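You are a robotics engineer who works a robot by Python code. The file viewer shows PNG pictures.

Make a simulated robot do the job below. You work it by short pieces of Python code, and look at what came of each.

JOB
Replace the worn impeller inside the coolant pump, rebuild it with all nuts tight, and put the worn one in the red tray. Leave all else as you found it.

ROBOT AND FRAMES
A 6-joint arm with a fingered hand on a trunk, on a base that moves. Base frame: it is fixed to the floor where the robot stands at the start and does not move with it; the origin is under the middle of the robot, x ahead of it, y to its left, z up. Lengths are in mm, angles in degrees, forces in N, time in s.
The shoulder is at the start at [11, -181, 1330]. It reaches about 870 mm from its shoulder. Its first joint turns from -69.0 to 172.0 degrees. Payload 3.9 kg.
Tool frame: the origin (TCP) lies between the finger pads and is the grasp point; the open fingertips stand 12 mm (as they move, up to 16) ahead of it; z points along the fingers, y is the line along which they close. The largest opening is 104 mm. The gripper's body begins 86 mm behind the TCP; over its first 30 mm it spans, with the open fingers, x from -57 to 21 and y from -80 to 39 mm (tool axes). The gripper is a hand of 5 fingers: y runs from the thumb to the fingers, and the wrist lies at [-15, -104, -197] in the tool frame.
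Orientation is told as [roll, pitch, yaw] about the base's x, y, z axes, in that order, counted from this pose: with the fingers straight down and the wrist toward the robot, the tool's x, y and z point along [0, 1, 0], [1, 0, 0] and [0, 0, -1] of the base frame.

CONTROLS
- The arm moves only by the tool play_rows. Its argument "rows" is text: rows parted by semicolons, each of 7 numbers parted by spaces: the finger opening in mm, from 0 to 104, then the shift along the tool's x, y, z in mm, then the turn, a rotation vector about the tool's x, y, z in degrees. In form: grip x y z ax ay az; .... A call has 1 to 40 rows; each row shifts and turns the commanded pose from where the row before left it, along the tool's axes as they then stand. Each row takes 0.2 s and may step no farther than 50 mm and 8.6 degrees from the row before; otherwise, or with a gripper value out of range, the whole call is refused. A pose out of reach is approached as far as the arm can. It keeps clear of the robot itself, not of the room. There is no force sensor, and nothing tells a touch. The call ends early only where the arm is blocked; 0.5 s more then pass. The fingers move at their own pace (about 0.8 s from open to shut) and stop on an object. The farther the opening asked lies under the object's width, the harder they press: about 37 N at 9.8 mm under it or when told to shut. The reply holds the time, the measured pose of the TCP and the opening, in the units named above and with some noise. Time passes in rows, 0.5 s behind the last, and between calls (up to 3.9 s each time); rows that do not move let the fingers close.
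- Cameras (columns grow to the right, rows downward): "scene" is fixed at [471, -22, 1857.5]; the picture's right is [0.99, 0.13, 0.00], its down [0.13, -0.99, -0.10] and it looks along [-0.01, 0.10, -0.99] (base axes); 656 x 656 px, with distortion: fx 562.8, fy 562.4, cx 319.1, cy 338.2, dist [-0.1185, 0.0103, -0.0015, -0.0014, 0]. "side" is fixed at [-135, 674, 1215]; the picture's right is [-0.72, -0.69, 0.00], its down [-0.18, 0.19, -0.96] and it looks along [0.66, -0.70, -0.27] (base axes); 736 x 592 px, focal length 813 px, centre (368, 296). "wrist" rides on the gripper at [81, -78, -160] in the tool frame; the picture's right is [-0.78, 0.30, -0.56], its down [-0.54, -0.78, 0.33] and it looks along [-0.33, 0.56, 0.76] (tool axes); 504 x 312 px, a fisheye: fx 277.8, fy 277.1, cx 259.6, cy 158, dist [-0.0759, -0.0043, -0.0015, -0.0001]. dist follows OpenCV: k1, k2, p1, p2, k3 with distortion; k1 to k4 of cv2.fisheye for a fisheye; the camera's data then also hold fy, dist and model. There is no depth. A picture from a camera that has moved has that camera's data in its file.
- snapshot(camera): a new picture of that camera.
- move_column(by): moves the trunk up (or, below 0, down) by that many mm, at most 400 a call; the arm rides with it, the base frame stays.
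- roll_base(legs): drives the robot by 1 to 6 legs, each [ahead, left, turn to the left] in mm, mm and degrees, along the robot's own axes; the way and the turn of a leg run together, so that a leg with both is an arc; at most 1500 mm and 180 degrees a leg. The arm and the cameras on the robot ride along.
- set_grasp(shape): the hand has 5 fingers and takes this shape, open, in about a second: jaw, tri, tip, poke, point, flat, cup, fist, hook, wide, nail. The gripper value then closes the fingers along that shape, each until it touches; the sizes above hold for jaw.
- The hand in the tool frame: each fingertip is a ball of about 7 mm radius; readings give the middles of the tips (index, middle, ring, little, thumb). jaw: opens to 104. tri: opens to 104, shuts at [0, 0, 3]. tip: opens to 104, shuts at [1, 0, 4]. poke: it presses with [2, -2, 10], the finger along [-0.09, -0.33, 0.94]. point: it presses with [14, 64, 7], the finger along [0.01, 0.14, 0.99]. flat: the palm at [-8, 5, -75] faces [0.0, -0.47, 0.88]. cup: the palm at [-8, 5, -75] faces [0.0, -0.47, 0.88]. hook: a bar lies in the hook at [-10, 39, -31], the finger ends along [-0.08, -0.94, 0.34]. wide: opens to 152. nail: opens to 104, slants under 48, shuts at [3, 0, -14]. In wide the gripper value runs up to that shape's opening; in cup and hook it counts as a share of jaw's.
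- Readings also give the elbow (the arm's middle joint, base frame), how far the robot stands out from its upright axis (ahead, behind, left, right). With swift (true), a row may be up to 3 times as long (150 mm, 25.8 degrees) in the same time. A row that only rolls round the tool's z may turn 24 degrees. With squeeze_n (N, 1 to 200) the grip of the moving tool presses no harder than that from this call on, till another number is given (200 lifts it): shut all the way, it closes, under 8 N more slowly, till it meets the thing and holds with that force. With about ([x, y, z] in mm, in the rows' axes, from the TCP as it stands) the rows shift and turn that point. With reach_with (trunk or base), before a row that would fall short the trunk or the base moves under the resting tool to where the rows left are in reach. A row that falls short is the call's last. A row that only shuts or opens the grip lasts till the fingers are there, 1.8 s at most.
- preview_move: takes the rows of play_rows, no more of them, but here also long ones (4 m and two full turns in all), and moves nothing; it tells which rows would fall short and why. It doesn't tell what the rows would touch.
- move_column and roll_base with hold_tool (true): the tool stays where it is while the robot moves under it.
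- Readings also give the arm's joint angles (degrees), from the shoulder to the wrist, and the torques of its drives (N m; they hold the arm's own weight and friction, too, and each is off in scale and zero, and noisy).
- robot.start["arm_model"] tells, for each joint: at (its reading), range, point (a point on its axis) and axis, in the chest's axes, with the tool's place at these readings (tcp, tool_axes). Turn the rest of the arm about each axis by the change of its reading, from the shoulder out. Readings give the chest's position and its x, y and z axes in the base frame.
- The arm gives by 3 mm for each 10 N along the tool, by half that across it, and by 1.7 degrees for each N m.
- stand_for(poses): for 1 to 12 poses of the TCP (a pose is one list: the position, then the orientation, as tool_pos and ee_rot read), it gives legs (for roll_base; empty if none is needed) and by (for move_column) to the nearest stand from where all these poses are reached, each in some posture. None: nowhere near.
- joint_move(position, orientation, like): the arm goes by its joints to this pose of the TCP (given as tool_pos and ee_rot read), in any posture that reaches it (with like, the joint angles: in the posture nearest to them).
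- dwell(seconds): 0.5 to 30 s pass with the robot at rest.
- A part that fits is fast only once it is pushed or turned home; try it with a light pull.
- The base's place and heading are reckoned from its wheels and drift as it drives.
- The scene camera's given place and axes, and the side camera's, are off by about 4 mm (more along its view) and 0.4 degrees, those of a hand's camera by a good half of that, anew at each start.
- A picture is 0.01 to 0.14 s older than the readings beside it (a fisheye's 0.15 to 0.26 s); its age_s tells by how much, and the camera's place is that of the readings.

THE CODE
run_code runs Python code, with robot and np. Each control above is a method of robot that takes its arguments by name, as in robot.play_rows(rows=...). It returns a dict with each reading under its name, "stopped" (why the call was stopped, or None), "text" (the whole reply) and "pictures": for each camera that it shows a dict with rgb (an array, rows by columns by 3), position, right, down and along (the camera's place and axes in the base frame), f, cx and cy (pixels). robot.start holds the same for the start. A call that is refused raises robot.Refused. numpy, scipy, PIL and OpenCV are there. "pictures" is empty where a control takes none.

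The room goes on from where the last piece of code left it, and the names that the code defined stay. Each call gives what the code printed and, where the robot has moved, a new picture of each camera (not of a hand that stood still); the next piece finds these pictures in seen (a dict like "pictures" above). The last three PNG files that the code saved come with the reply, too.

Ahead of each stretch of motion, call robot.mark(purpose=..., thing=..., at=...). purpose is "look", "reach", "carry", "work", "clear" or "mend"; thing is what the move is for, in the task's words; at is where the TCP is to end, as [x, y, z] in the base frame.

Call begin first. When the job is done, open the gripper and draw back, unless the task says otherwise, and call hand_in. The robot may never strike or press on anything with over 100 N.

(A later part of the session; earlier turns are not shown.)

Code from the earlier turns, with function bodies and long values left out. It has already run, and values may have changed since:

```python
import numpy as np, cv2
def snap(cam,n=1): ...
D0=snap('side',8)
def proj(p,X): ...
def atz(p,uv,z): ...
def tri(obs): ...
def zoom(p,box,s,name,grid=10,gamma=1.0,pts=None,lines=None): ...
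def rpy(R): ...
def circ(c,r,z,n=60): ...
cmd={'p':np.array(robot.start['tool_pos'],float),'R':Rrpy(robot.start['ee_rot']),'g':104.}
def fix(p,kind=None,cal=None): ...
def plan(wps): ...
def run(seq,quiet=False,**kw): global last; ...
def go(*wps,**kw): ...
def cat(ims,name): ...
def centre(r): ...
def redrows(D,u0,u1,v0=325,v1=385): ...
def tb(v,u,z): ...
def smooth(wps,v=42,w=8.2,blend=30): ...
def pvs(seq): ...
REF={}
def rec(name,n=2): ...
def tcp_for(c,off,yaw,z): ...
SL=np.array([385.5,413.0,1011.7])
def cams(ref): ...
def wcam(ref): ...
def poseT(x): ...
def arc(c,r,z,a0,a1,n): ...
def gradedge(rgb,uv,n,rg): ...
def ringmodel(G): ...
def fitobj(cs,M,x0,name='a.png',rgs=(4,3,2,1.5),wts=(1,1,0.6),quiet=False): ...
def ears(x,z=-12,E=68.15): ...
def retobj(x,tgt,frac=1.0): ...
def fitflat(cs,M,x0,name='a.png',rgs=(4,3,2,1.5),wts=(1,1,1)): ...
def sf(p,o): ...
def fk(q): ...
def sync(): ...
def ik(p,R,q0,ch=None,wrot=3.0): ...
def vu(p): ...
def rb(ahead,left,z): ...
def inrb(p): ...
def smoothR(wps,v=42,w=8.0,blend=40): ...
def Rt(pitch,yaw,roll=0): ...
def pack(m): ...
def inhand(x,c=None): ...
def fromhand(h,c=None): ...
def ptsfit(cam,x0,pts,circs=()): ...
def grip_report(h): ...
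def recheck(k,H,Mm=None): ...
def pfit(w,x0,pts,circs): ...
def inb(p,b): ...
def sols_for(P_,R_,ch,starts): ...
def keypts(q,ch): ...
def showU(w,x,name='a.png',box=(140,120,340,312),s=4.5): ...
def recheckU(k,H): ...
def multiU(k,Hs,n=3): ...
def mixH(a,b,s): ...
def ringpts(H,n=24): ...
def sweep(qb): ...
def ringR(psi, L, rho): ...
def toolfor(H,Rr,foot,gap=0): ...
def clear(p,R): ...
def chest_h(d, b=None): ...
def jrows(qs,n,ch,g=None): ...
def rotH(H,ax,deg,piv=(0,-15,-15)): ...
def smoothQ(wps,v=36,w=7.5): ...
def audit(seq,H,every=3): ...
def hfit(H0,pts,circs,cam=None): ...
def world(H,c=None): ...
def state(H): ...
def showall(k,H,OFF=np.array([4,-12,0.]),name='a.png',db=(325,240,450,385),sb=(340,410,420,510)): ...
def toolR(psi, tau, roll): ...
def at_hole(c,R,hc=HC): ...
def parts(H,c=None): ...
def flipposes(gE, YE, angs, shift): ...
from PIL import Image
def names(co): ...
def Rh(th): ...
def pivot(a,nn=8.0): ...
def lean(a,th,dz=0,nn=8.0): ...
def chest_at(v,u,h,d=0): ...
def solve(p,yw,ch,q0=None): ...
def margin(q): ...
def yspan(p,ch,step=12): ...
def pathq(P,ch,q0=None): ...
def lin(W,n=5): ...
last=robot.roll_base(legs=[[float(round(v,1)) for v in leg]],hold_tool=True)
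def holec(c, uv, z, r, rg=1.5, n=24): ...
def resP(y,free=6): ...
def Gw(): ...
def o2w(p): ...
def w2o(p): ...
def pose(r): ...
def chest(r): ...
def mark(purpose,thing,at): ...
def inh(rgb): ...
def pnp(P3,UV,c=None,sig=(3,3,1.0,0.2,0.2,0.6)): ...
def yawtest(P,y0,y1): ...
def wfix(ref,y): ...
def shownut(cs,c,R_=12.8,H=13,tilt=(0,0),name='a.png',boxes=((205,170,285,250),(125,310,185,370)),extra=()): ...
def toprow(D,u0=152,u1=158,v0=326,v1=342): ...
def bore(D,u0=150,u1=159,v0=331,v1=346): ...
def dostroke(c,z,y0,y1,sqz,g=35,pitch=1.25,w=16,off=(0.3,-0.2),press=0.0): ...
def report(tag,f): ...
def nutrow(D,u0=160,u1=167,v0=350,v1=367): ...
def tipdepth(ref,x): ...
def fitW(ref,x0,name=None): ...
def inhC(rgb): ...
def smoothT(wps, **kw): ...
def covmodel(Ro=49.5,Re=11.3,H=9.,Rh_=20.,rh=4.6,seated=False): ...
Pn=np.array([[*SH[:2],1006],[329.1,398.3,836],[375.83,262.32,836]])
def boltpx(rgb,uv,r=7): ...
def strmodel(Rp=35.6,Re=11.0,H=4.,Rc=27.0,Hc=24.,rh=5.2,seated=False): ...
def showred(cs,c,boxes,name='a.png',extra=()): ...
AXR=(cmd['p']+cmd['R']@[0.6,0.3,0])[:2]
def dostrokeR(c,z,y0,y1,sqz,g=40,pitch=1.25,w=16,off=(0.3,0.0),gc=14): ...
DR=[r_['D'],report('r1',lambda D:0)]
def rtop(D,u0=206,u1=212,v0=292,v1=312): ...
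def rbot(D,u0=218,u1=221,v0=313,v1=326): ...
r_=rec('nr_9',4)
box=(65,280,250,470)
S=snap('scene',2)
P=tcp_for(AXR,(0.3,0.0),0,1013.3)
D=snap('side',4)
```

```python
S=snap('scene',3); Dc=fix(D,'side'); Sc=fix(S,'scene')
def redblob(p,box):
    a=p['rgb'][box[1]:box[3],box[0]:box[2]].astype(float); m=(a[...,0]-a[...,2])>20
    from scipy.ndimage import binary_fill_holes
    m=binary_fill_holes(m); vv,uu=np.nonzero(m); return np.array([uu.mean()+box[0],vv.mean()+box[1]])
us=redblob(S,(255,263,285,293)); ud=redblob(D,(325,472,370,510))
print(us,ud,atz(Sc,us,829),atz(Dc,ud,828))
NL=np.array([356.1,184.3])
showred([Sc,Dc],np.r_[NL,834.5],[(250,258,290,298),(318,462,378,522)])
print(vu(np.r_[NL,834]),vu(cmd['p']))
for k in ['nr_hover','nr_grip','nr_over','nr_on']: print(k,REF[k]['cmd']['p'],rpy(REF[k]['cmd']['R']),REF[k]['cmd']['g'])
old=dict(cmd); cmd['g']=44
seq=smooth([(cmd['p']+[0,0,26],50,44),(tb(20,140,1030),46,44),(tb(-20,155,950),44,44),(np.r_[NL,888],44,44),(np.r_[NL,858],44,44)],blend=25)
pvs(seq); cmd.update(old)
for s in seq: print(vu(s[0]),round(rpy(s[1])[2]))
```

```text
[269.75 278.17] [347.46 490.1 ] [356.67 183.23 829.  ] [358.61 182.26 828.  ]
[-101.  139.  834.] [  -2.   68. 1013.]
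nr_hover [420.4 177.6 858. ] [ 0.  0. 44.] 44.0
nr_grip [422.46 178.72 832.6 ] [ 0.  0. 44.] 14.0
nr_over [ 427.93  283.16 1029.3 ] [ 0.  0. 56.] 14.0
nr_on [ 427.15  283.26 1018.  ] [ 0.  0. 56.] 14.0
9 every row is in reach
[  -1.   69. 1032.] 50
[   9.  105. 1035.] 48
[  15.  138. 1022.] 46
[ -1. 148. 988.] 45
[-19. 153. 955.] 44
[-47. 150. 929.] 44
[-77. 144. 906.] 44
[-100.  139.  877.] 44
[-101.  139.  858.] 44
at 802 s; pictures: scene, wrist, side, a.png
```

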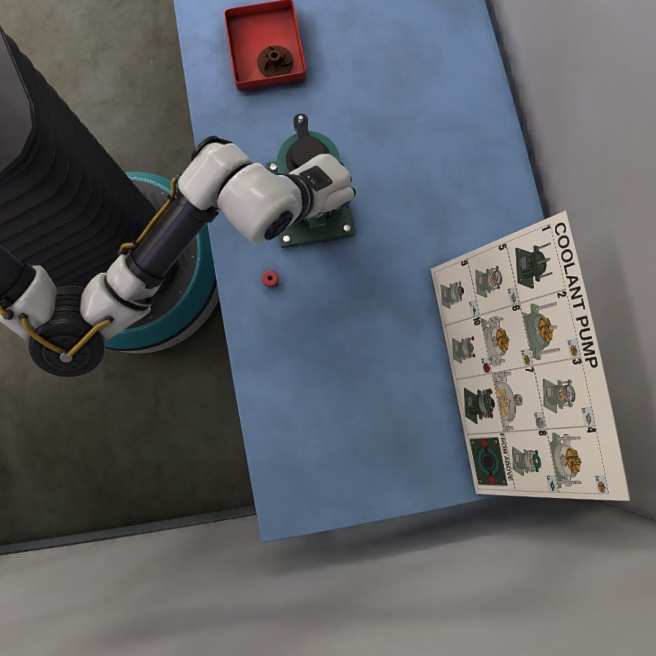

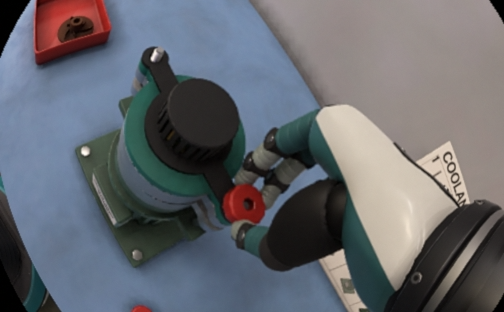

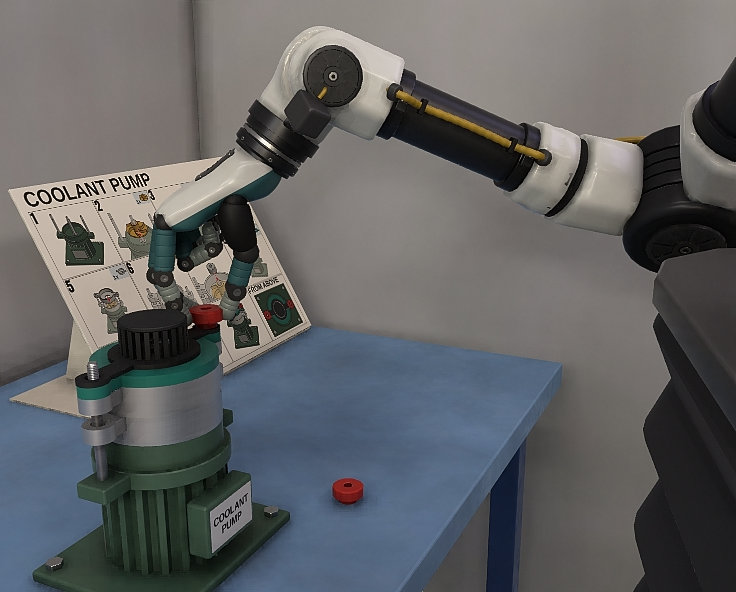

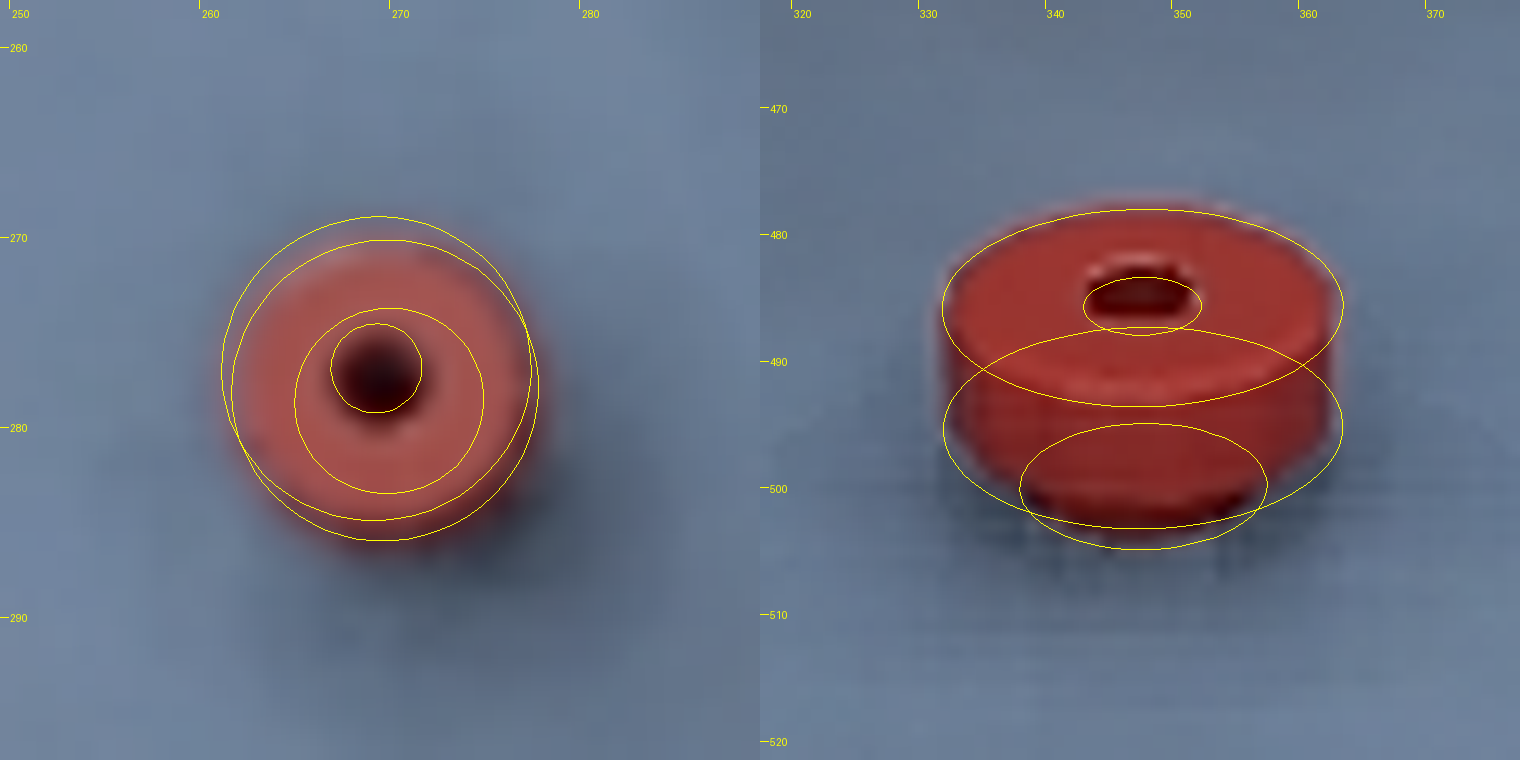

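```python
mark('clear','right nut',cmd['p']+[0,0,30])
go((None,None,40),quiet=True)
NL=np.array([356.0,183.6])
mark('reach','left nut',np.r_[NL,832.6])
seq=smooth([(cmd['p']+[0,0,32],50,44),(tb(15,140,1032),46,44),(tb(-25,155,950),44,44),(np.r_[NL,888],44,44),(np.r_[NL,858],44,44)],blend=25)
if pvs(seq): run(seq)
r_=rec('nl_hover')
c=wcam(r_); print(proj(c,np.r_[NL,834]))
u=proj(c,np.r_[NL,834]).ravel()
showred([c,fix(r_['D'],'side')],np.r_[NL,834.5],[(int(u[0])-40,int(u[1])-40,int(u[0])+40,int(u[1])+40),(300,420,400,520)])
```

```text
9 every row is in reach
t 805.9 pos [355.31 183.09 859.5 ] err [-0.69 -0.51  1.5 ] rot [-0.1, -0.1, 43.8] rerr [-0.   -0.14 -0.65] w 44.3 chestz 1350.4 stop None
[233.07 212.65]
at 806 s; pictures: scene, wrist, side, a.png
```

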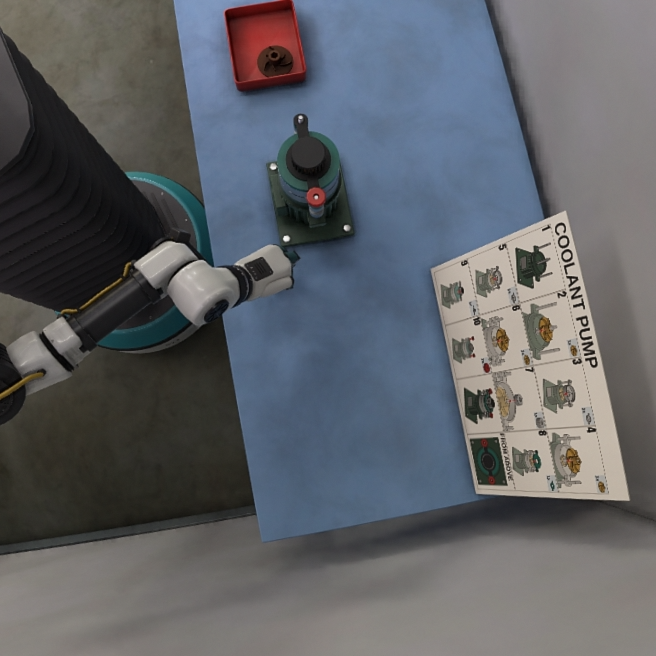

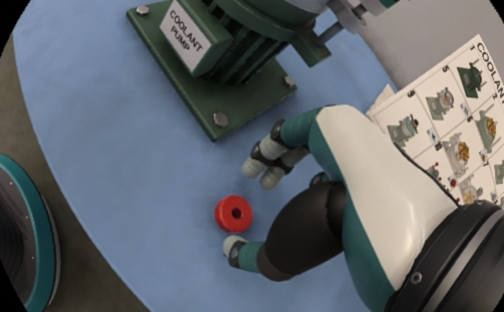

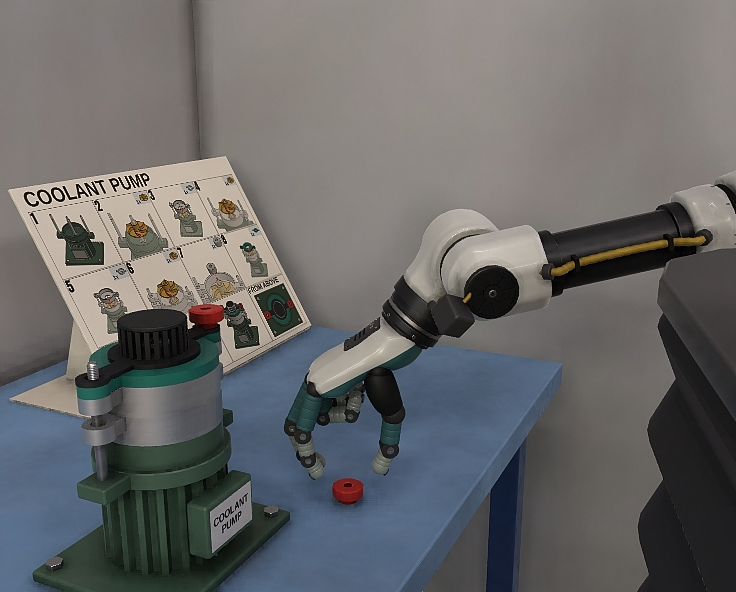

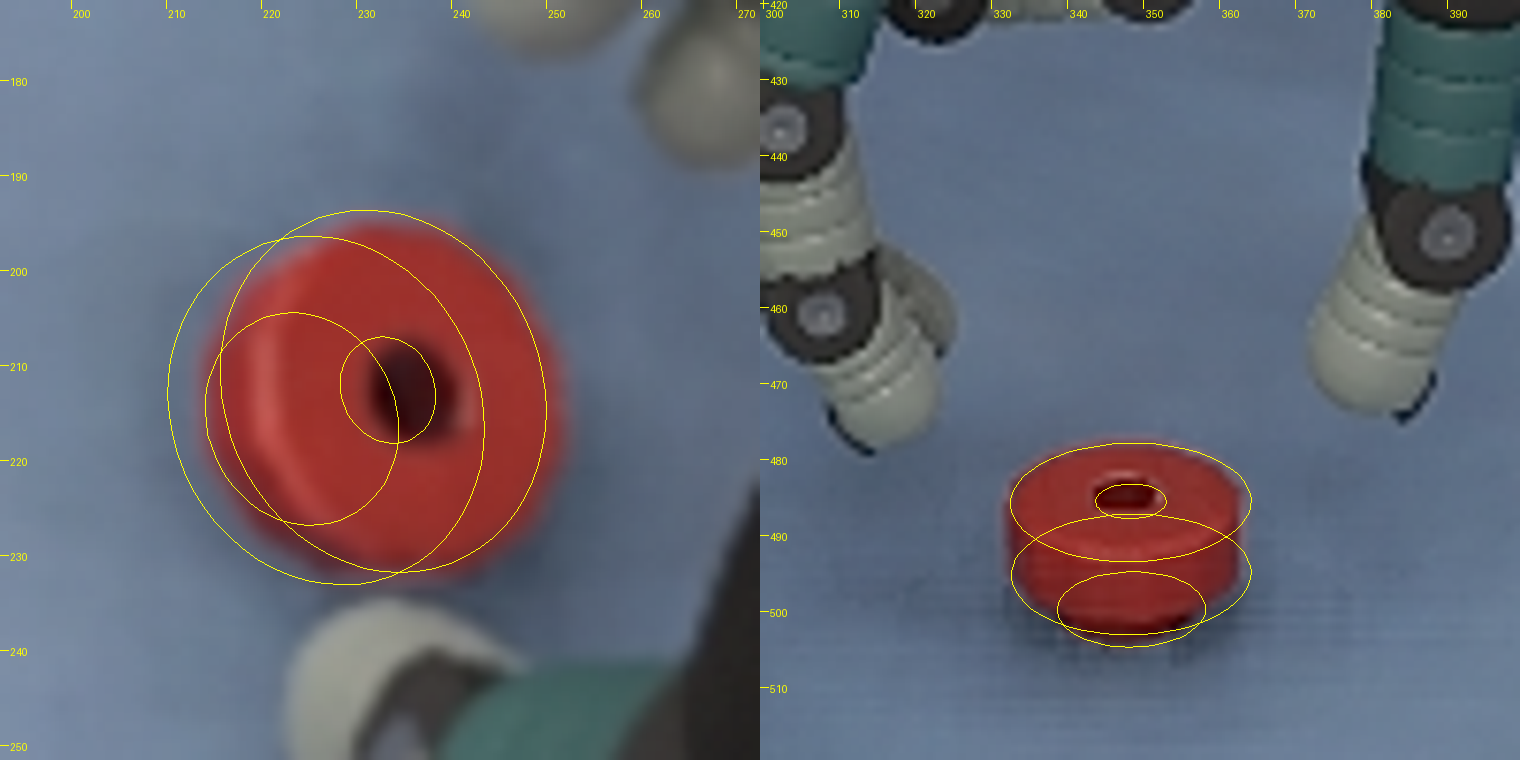

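```python
h,rr=holec(c,(235.8,212.8),834,4.2); print(h,rr)
c0=wcam(REF['nr_hover']); a=REF['nr_hover']['W']['rgb'].astype(float)
u0=proj(c0,np.r_[422.5,178.5,834]).ravel(); print(u0)
h0,rr0=holec(c0,u0,834,4.2); print(h0,rr0,'grip-h0',REF['nr_grip']['cmd']['p']-h0)
print(REF['nr_hover']['r']['tool_pos'],REF['nr_grip']['r']['tool_pos'],REF['nr_grip']['r']['fingertips'],last['tool_pos'])
cat([zoom(REF['nr_hover']['W'],(195,170,285,260),8,None,gamma=.8,pts=proj(c0,h0)),zoom(c,(195,170,285,260),8,None,gamma=.8,pts=proj(c,h))],'a.png')
```

```text
[358.49 182.66 834.  ] 3.9591299694878646
[234.85 210.77]
[422.46 178.41 834.  ] 3.9707572046542987 grip-h0 [-0.    0.32 -1.4 ]
[421.5, 186.6, 859.2] [422.9, 189.6, 833.6] [[8.9, 18.6, 4.8], [-8.7, 17.6, 3.6], [-25.7, -7.3, -61.0], [-36.4, -8.2, -67.0], [0.3, -18.8, 3.3]] [355.3, 193.3, 859.5]
at 806 s; pictures: a.png
```

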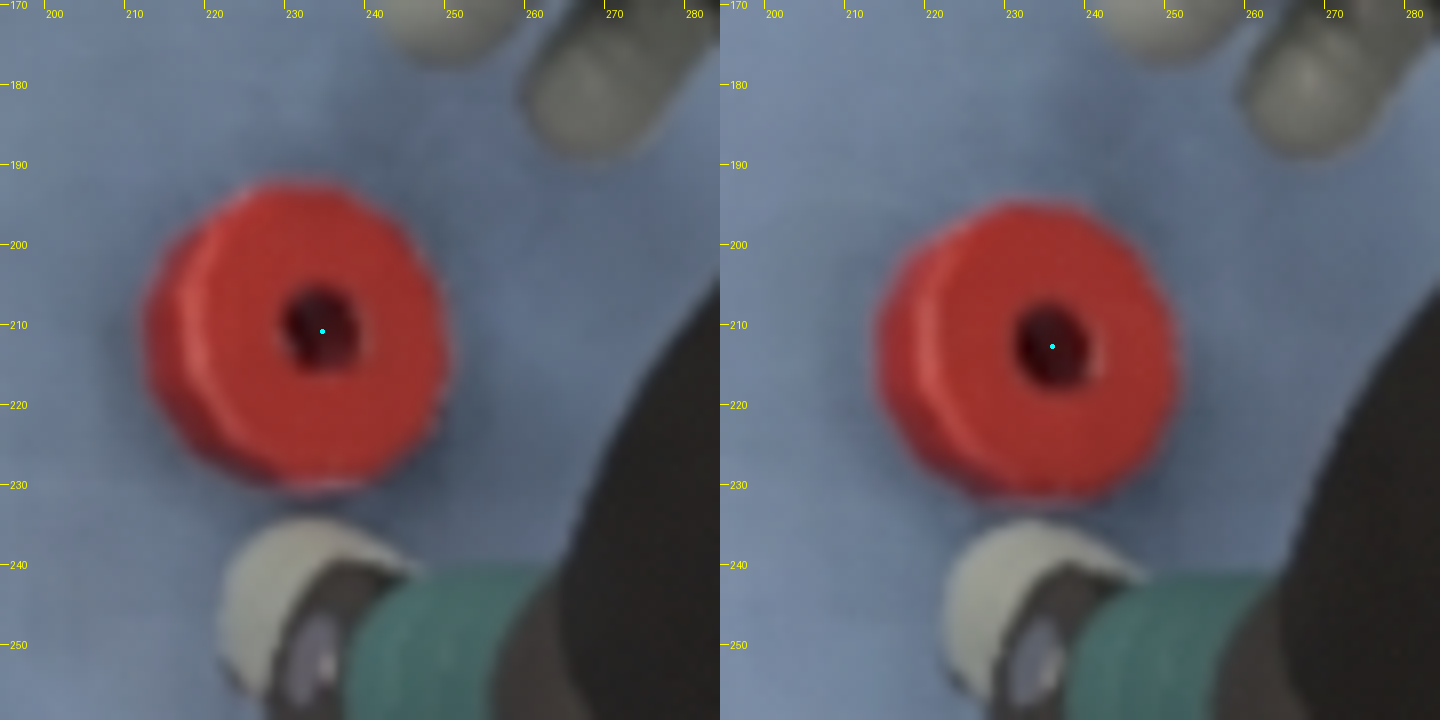

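```python
G=np.r_[h[:2]+[0,0.3],832.6]
mark('reach','left nut',G)
go((np.r_[G[:2],846],44,44,14),(G,44,44,8),(None,),(None,None,14),squeeze_n=14)
r_=rec('nl_grip'); print(last['fingertips'],centre(last))
cat([zoom(REF['nr_grip']['W'],(195,150,295,250),7,None,gamma=.8),zoom(r_['W'],(195,150,295,250),7,None,gamma=.8)],'a.png')
zoom(r_['D'],(300,430,400,520),8,'b.png',gamma=.8)
```

```text
t 809.0 pos [359.31 183.06 833.3 ] err [0.82 0.1  0.7 ] rot [-0.1, -0.1, 43.6] rerr [-0.   -0.14 -0.85] w 23.3 chestz 1350.4 stop None
[[9.5, 17.9, 3.8], [-8.2, 18.3, 2.9], [-25.1, -5.3, -64.9], [-35.7, -6.1, -69.9], [-0.7, -18.2, 2.2]] (array([0.26, 1.02]), np.float64(19.24278686369225), array([359.88, 183.95, 830.33]))
at 809 s; pictures: scene, wrist, side, a.png, b.png
```

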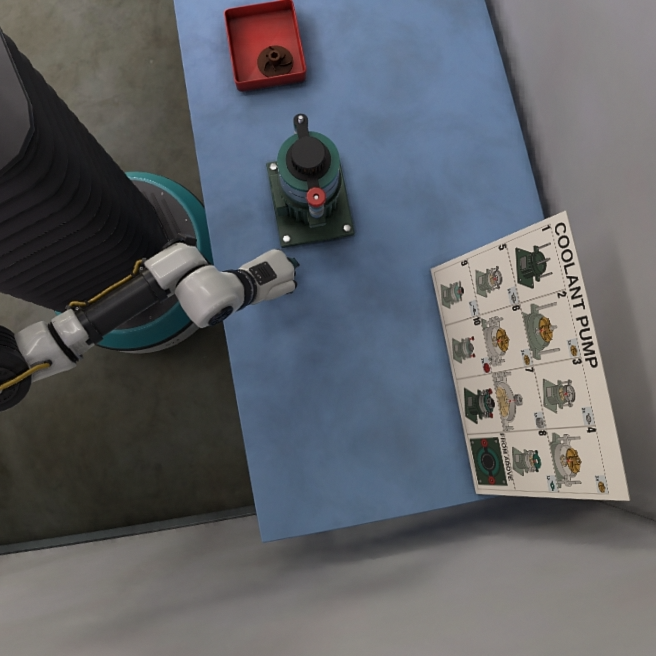

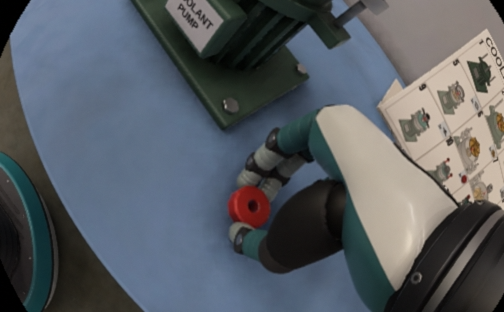

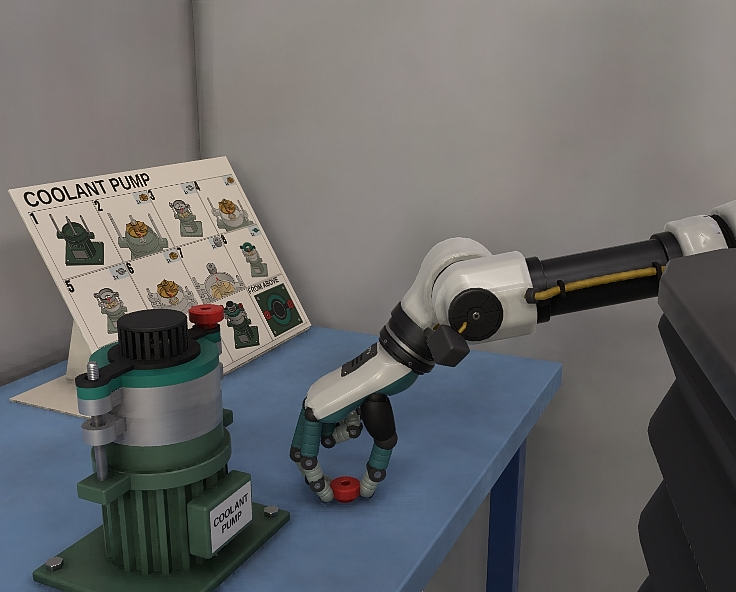

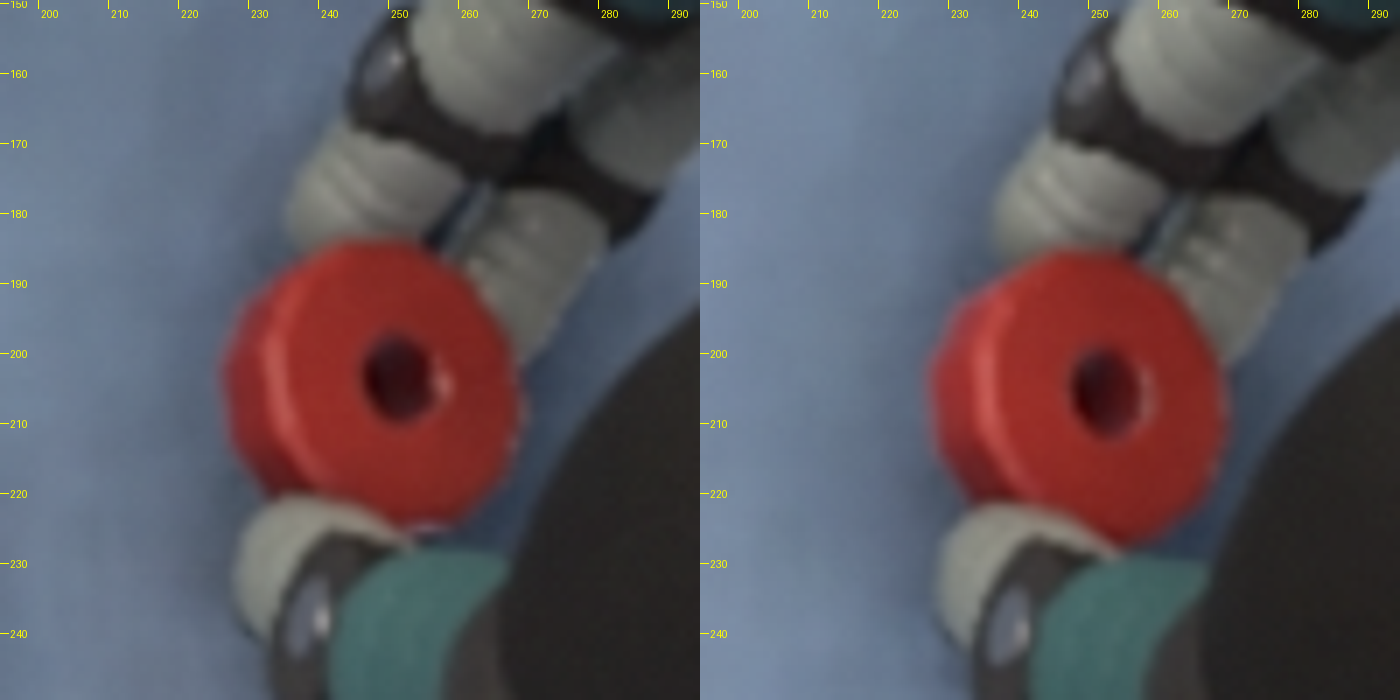

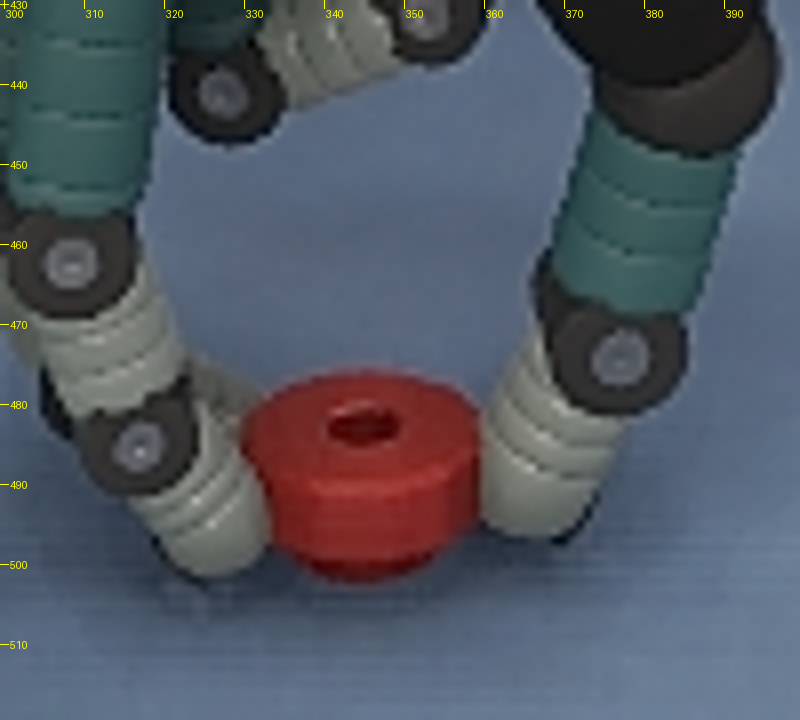

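```python
HL=tcp_for(SL[:2]+[-1.2,0.3],(0.5,0.6),80,1029.5); print(HL,vu(HL))
seq=smooth([(np.r_[cmd['p'][:2],885],44),(tb(-40,150,945),46),(tb(12,135,1045),52),(tb(8,40,1060),64),(np.r_[HL[:2],1058],80),(np.r_[HL[:2],1040],80)],v=36,blend=28)
ok=pvs(seq)
for s in seq: print(vu(s[0]),round(rpy(s[1])[2]))
if ok:
    mark('carry','left nut',np.r_[HL[:2],1018])
    old=dict(cmd); cmd['p'],cmd['R']=seq[-1][0],seq[-1][1]; s2=plan([(HL,80,None,6)]); cmd.update(old)
    run(seq+s2,squeeze_n=14)
    r_=rec('nl_over',3); print(last['fingertips'])
    cat([zoom(r_['W'],(190,140,310,260),6,None,gamma=.8),zoom(r_['D'],(40,300,160,420),6,None,gamma=.8)],'a.png')
```

```text
[ 384.69  412.62 1029.5 ] [  -1.  -68. 1030.]
14 every row is in reach
[-99. 141. 850.] 44
[-93. 142. 885.] 44
[-72. 145. 912.] 45
[-48. 148. 938.] 46
[-29. 147. 967.] 47
[-13. 142. 998.] 49
[   3.  137. 1028.] 51
[  11.  111. 1049.] 55
[  10.   77. 1054.] 59
[   8.   42. 1059.] 64
[   5.    7. 1059.] 69
[   2.  -28. 1059.] 74
[  -0.  -63. 1055.] 79
[  -1.  -68. 1040.] 80
t 813.2 pos [ 387.41  412.85 1031.2 ] err [2.72 0.22 1.7 ] rot [0.0, -0.2, 79.4] rerr [ 0.2  -0.04 -1.05] w 23.3 chestz 1350.6 stop None
[[8.9, 17.0, 4.1], [-8.2, 18.3, 2.9], [-25.7, -5.7, -67.0], [-36.8, -4.9, -70.2], [-0.7, -18.2, 2.2]]
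at 813 s; pictures: scene, wrist, side, a.png
```

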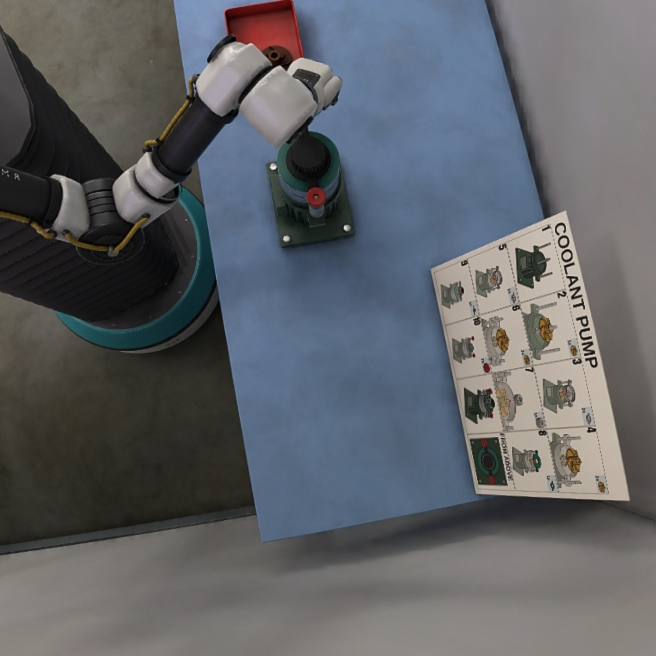

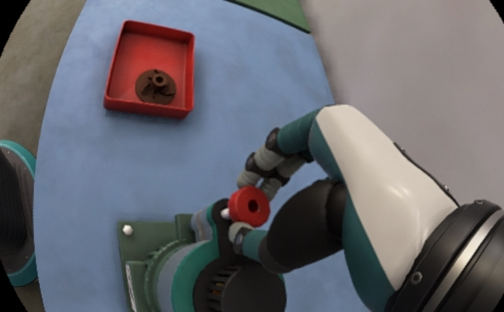

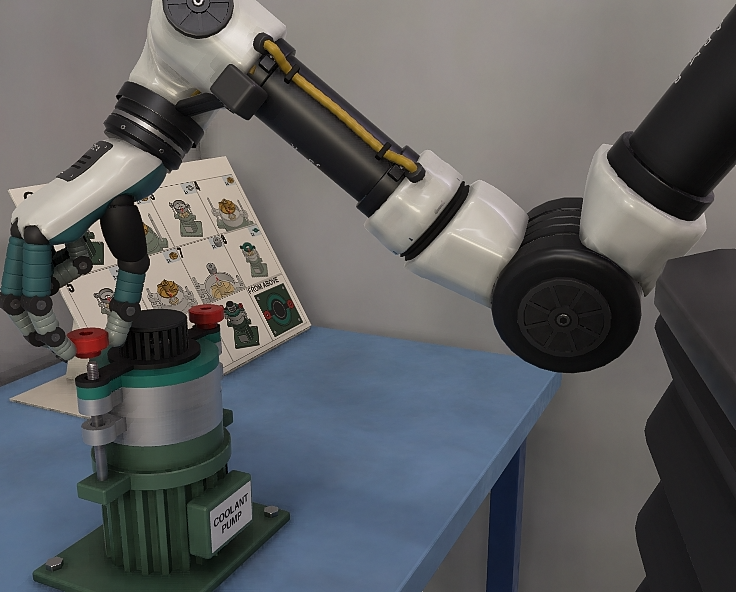

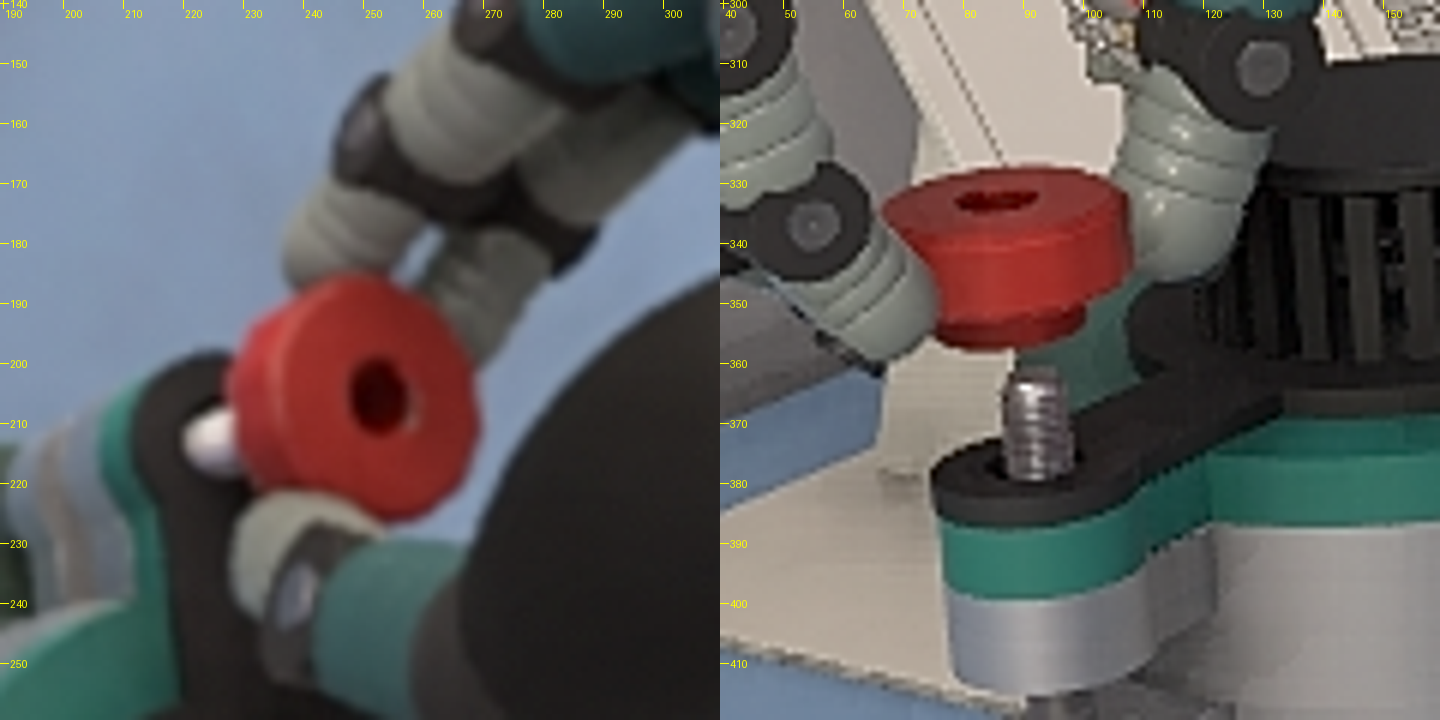

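```python
c=wcam(r_); Dc=fix(r_['D'],'side')
zt=cmd['p'][2]+1.4
hn,rr=holec(c,(252.6,205.7),zt,4.0); print('nut (cmd frame)',hn,rr,'tool off',cmd['R'].T@(hn-cmd['p']))
# side: lateral offset
print('stud proj',proj(Dc,SL),proj(Dc,np.r_[SL[:2],1000.5]))
ears=[circ(SL[:2],4,z) for z in (1000.5,1011.7)]
L=[proj(c,e) for e in ears]+[proj(c,circ(SL[:2],12,1000.5))]
i1=zoom(c,(200,180,280,240),9.5,None,gamma=.6,lines=L)
Pn_=np.r_[hn[:2]+[2.4,0],zt+1.2]
L=[proj(Dc,e) for e in ears]+[proj(Dc,Pn_+circ((0,0),r,z)) for r,z in ((15,0),(15,-10),(9.3,-15),(4.4,0))]
i2=zoom(Dc,(55,315,125,395),9.5,None,gamma=.8,lines=L)
cat([i1,i2],'a.png')
print(Pn, proj(c,Pn))
zoom(c,(100,200,160,260),10,'b.png',pts=proj(c,Pn))
```

```text
nut (cmd frame) [ 385.94  413.66 1030.9 ] 4.078221302621205 tool off [-1.05  1.24 -1.4 ]
stud proj [ 91.03 361.6 ] [ 92.41 376.2 ]
[[ 407.15  348.3  1006.  ]
 [ 329.1   398.3   836.  ]
 [ 375.83  262.32  836.  ]] [[243.98 298.14]
 [129.65 228.29]
 [144.23 334.02]]
at 813 s; pictures: a.png, b.png
```

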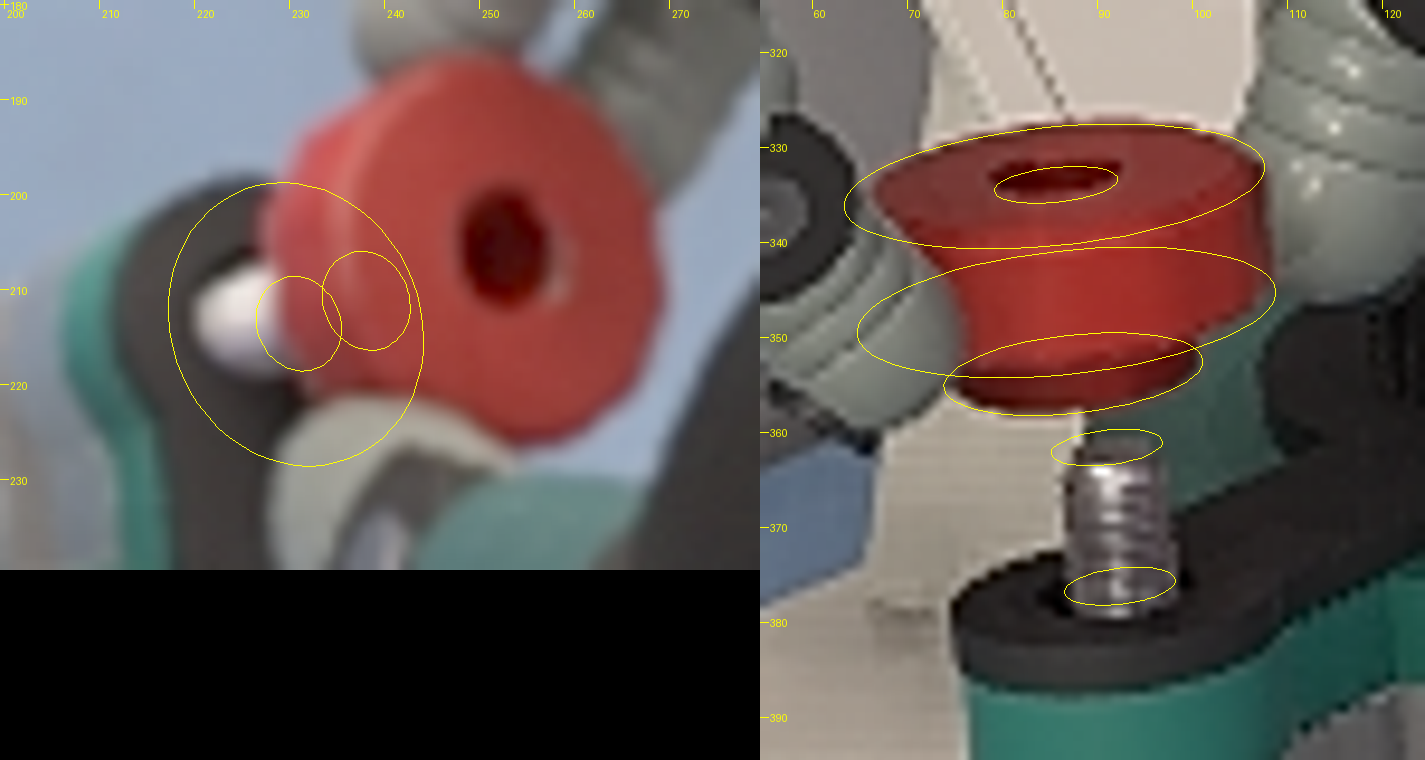

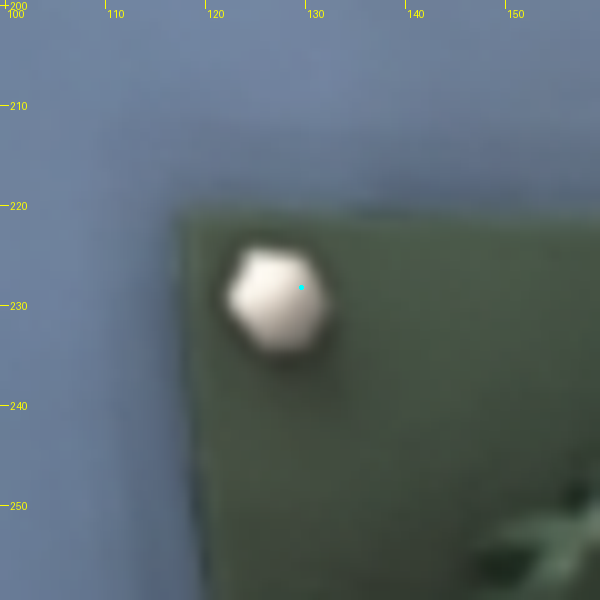

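```python
y=pnp(np.array([np.r_[SL[:2],1000.5],Pn[1]]),np.array([[224.7,213.2],[127.8,229.3]]))
cf=wfix(r_,y)
nt=tri([(cf,(252.6,205.7)),(Dc,(85.2,332.9))]) if True else None
st=tri([(cf,(224.7,213.2)),(Dc,(92.5,376.6))])
print(nt,st)
```

```text
pnp [ 4.41  0.91  1.46  0.09  0.41 -0.61] res [ 1.3  0.5 -1.7 -0.9] sd [0.5  0.44 0.89 0.17 0.16 0.49]
(array([ 389.59,  413.85, 1032.89]), [array([-0.7,  0.5]), array([-0.7, -0.3])]) (array([ 385.16,  413.12, 1000.26]), [array([ 0., -0.]), array([0. , 0.1])])
at 813 s; pictures: none, as the robot has not moved
```

```python
mark('carry','left nut',cmd['p']+[-3.9,-0.8,-11.5])
go((cmd['p']+[-3.9,-0.8,-3.8],None,None,3),squeeze_n=14)
r_=rec('nl_over2',3); c=wcam(r_); Dc=fix(r_['D'],'side')
hn,rr=holec(c,(252.6,205.7),cmd['p'][2]+1.4,4.0); print(proj(c,hn))
cat([zoom(c,(200,180,280,240),9.5,None,gamma=.6),zoom(Dc,(55,315,125,395),9.5,None,gamma=.8)],'a.png')
zoom(c,(100,200,160,260),10,'b.png',pts=proj(c,Pn))
```

```text
t 813.9 pos [ 383.59  410.08 1026.1 ] err [ 2.8  -1.75  0.4 ] rot [0.0, -0.2, 79.4] rerr [ 0.2  -0.04 -1.05] w 23.3 chestz 1350.6 stop None
[252.66 205.71]
at 814 s; pictures: scene, wrist, side, a.png, b.png
```

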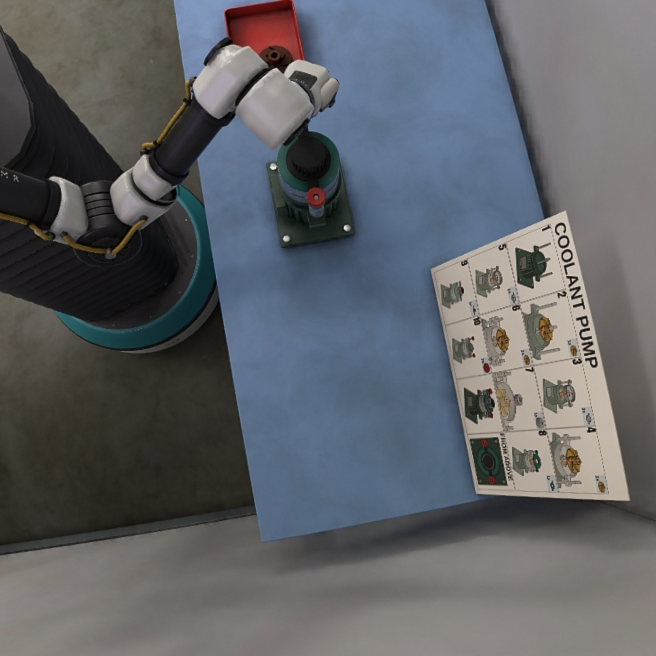

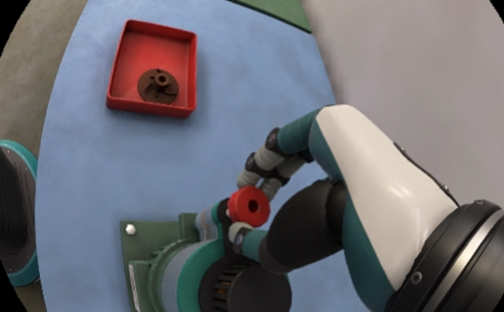

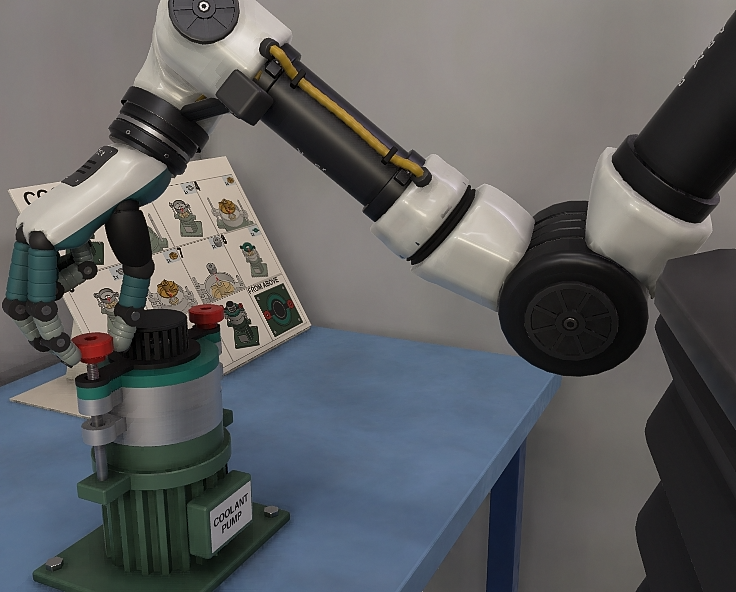

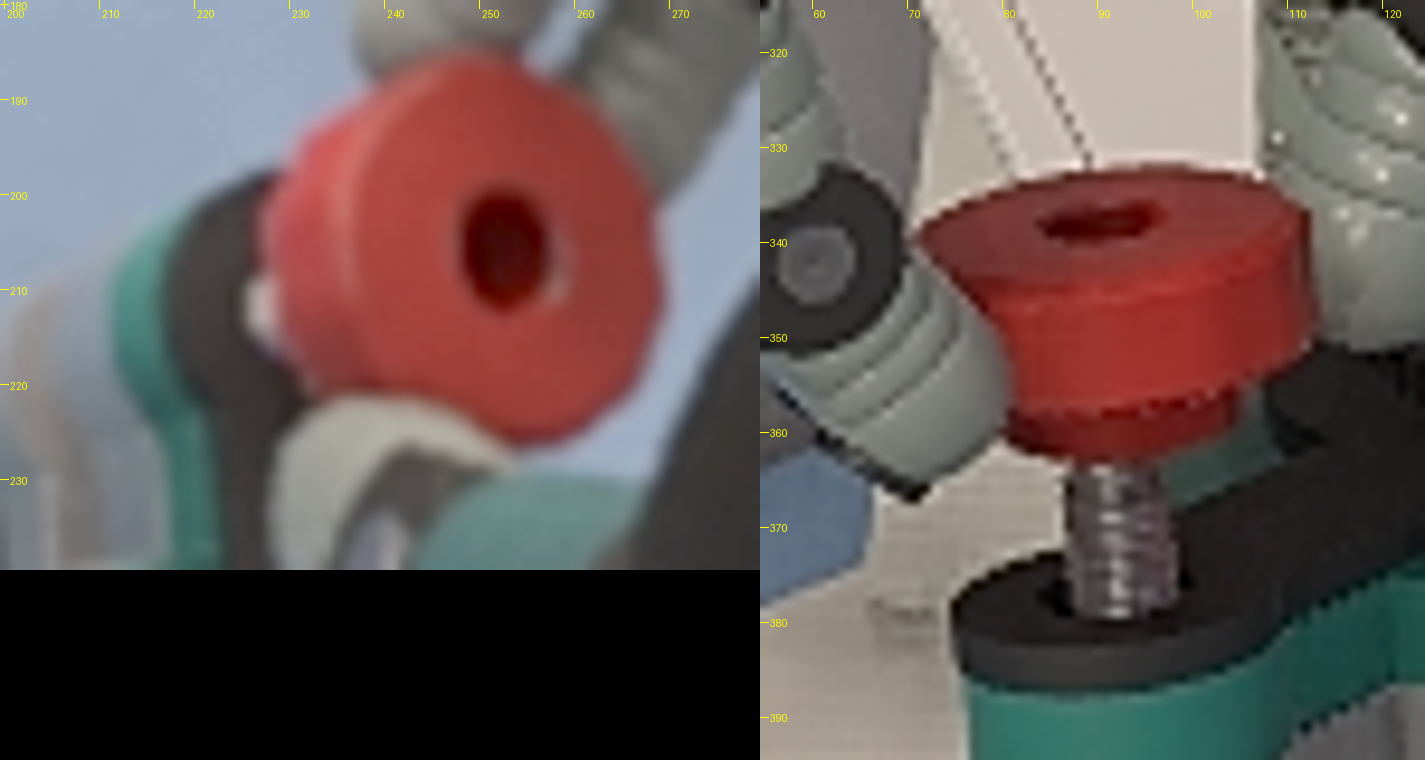

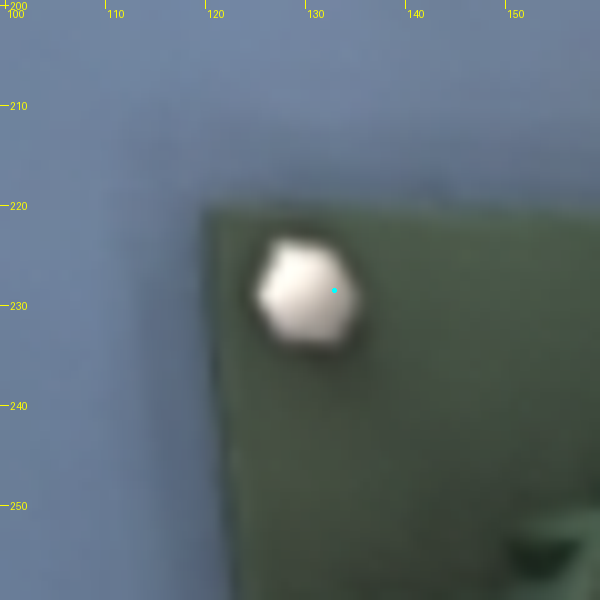

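```python
y=pnp(np.array([np.r_[SL[:2],1000.5],Pn[1]]),np.array([[230.3,212.3],[130.7,228.8]]))
cf=wfix(r_,y)
nt=tri([(cf,(252.66,205.7)),(Dc,(90.4,337.8))])
st=tri([(cf,(230.3,212.3)),(Dc,(92.5,376.6))])
print(nt,st)
```

```text
pnp [ 5.29  0.58  1.81  0.04  0.45 -0.49] res [ 1.6  0.4 -2.  -0.7] sd [0.51 0.43 0.88 0.17 0.16 0.49]
(array([ 386.14,  412.3 , 1029.81]), [array([-1.1,  0.7]), array([-1.2, -0.6])]) (array([ 385.13,  413.1 , 1000.25]), [array([ 0.1, -0.1]), array([0.1, 0.1])])
at 814 s; pictures: none, as the robot has not moved
```

```python
p0=cmd['p']+[-0.5,0.7,-0.8]
go((p0,None,None,3),(np.r_[p0[:2],1017.6],None,None,2.0),squeeze_n=14)
r_=rec('nl_on',3); c=wcam(r_); Dc=fix(r_['D'],'side'); print(last['fingertips'],last['joint torques'])
hn,rr=holec(c,(252.6,205.7),cmd['p'][2]+1.4,4.0); print(proj(c,hn))
print(redrows(D0,102,108),redrows(r_['D'],102,108),redrows(REF['nl_over2']['D'],102,108),redrows(REF['nl_over']['D'],97,103,v0=315))
cat([zoom(c,(200,180,280,240),9.5,None,gamma=.6),zoom(Dc,(55,315,125,395),9.5,None,gamma=.8)],'a.png')
```

```text
t 815.4 pos [ 383.9   411.67 1018.7 ] err [ 3.61 -0.85  1.1 ] rot [-0.1, -0.2, 79.4] rerr [ 0.18 -0.13 -1.05] w 23.4 chestz 1349.7 stop None
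[[8.9, 17.0, 4.1], [-8.2, 18.3, 2.9], [-25.7, -5.7, -67.0], [-36.8, -4.9, -70.2], [-1.4, -18.8, 1.1]] [12.1, 2.6, 0.41, 6.88, 0.17, 0.11, 0.18]
[253.18 205.99]
350.64 343.9 332.73 327.76
at 815 s; pictures: scene, wrist, side, a.png
```

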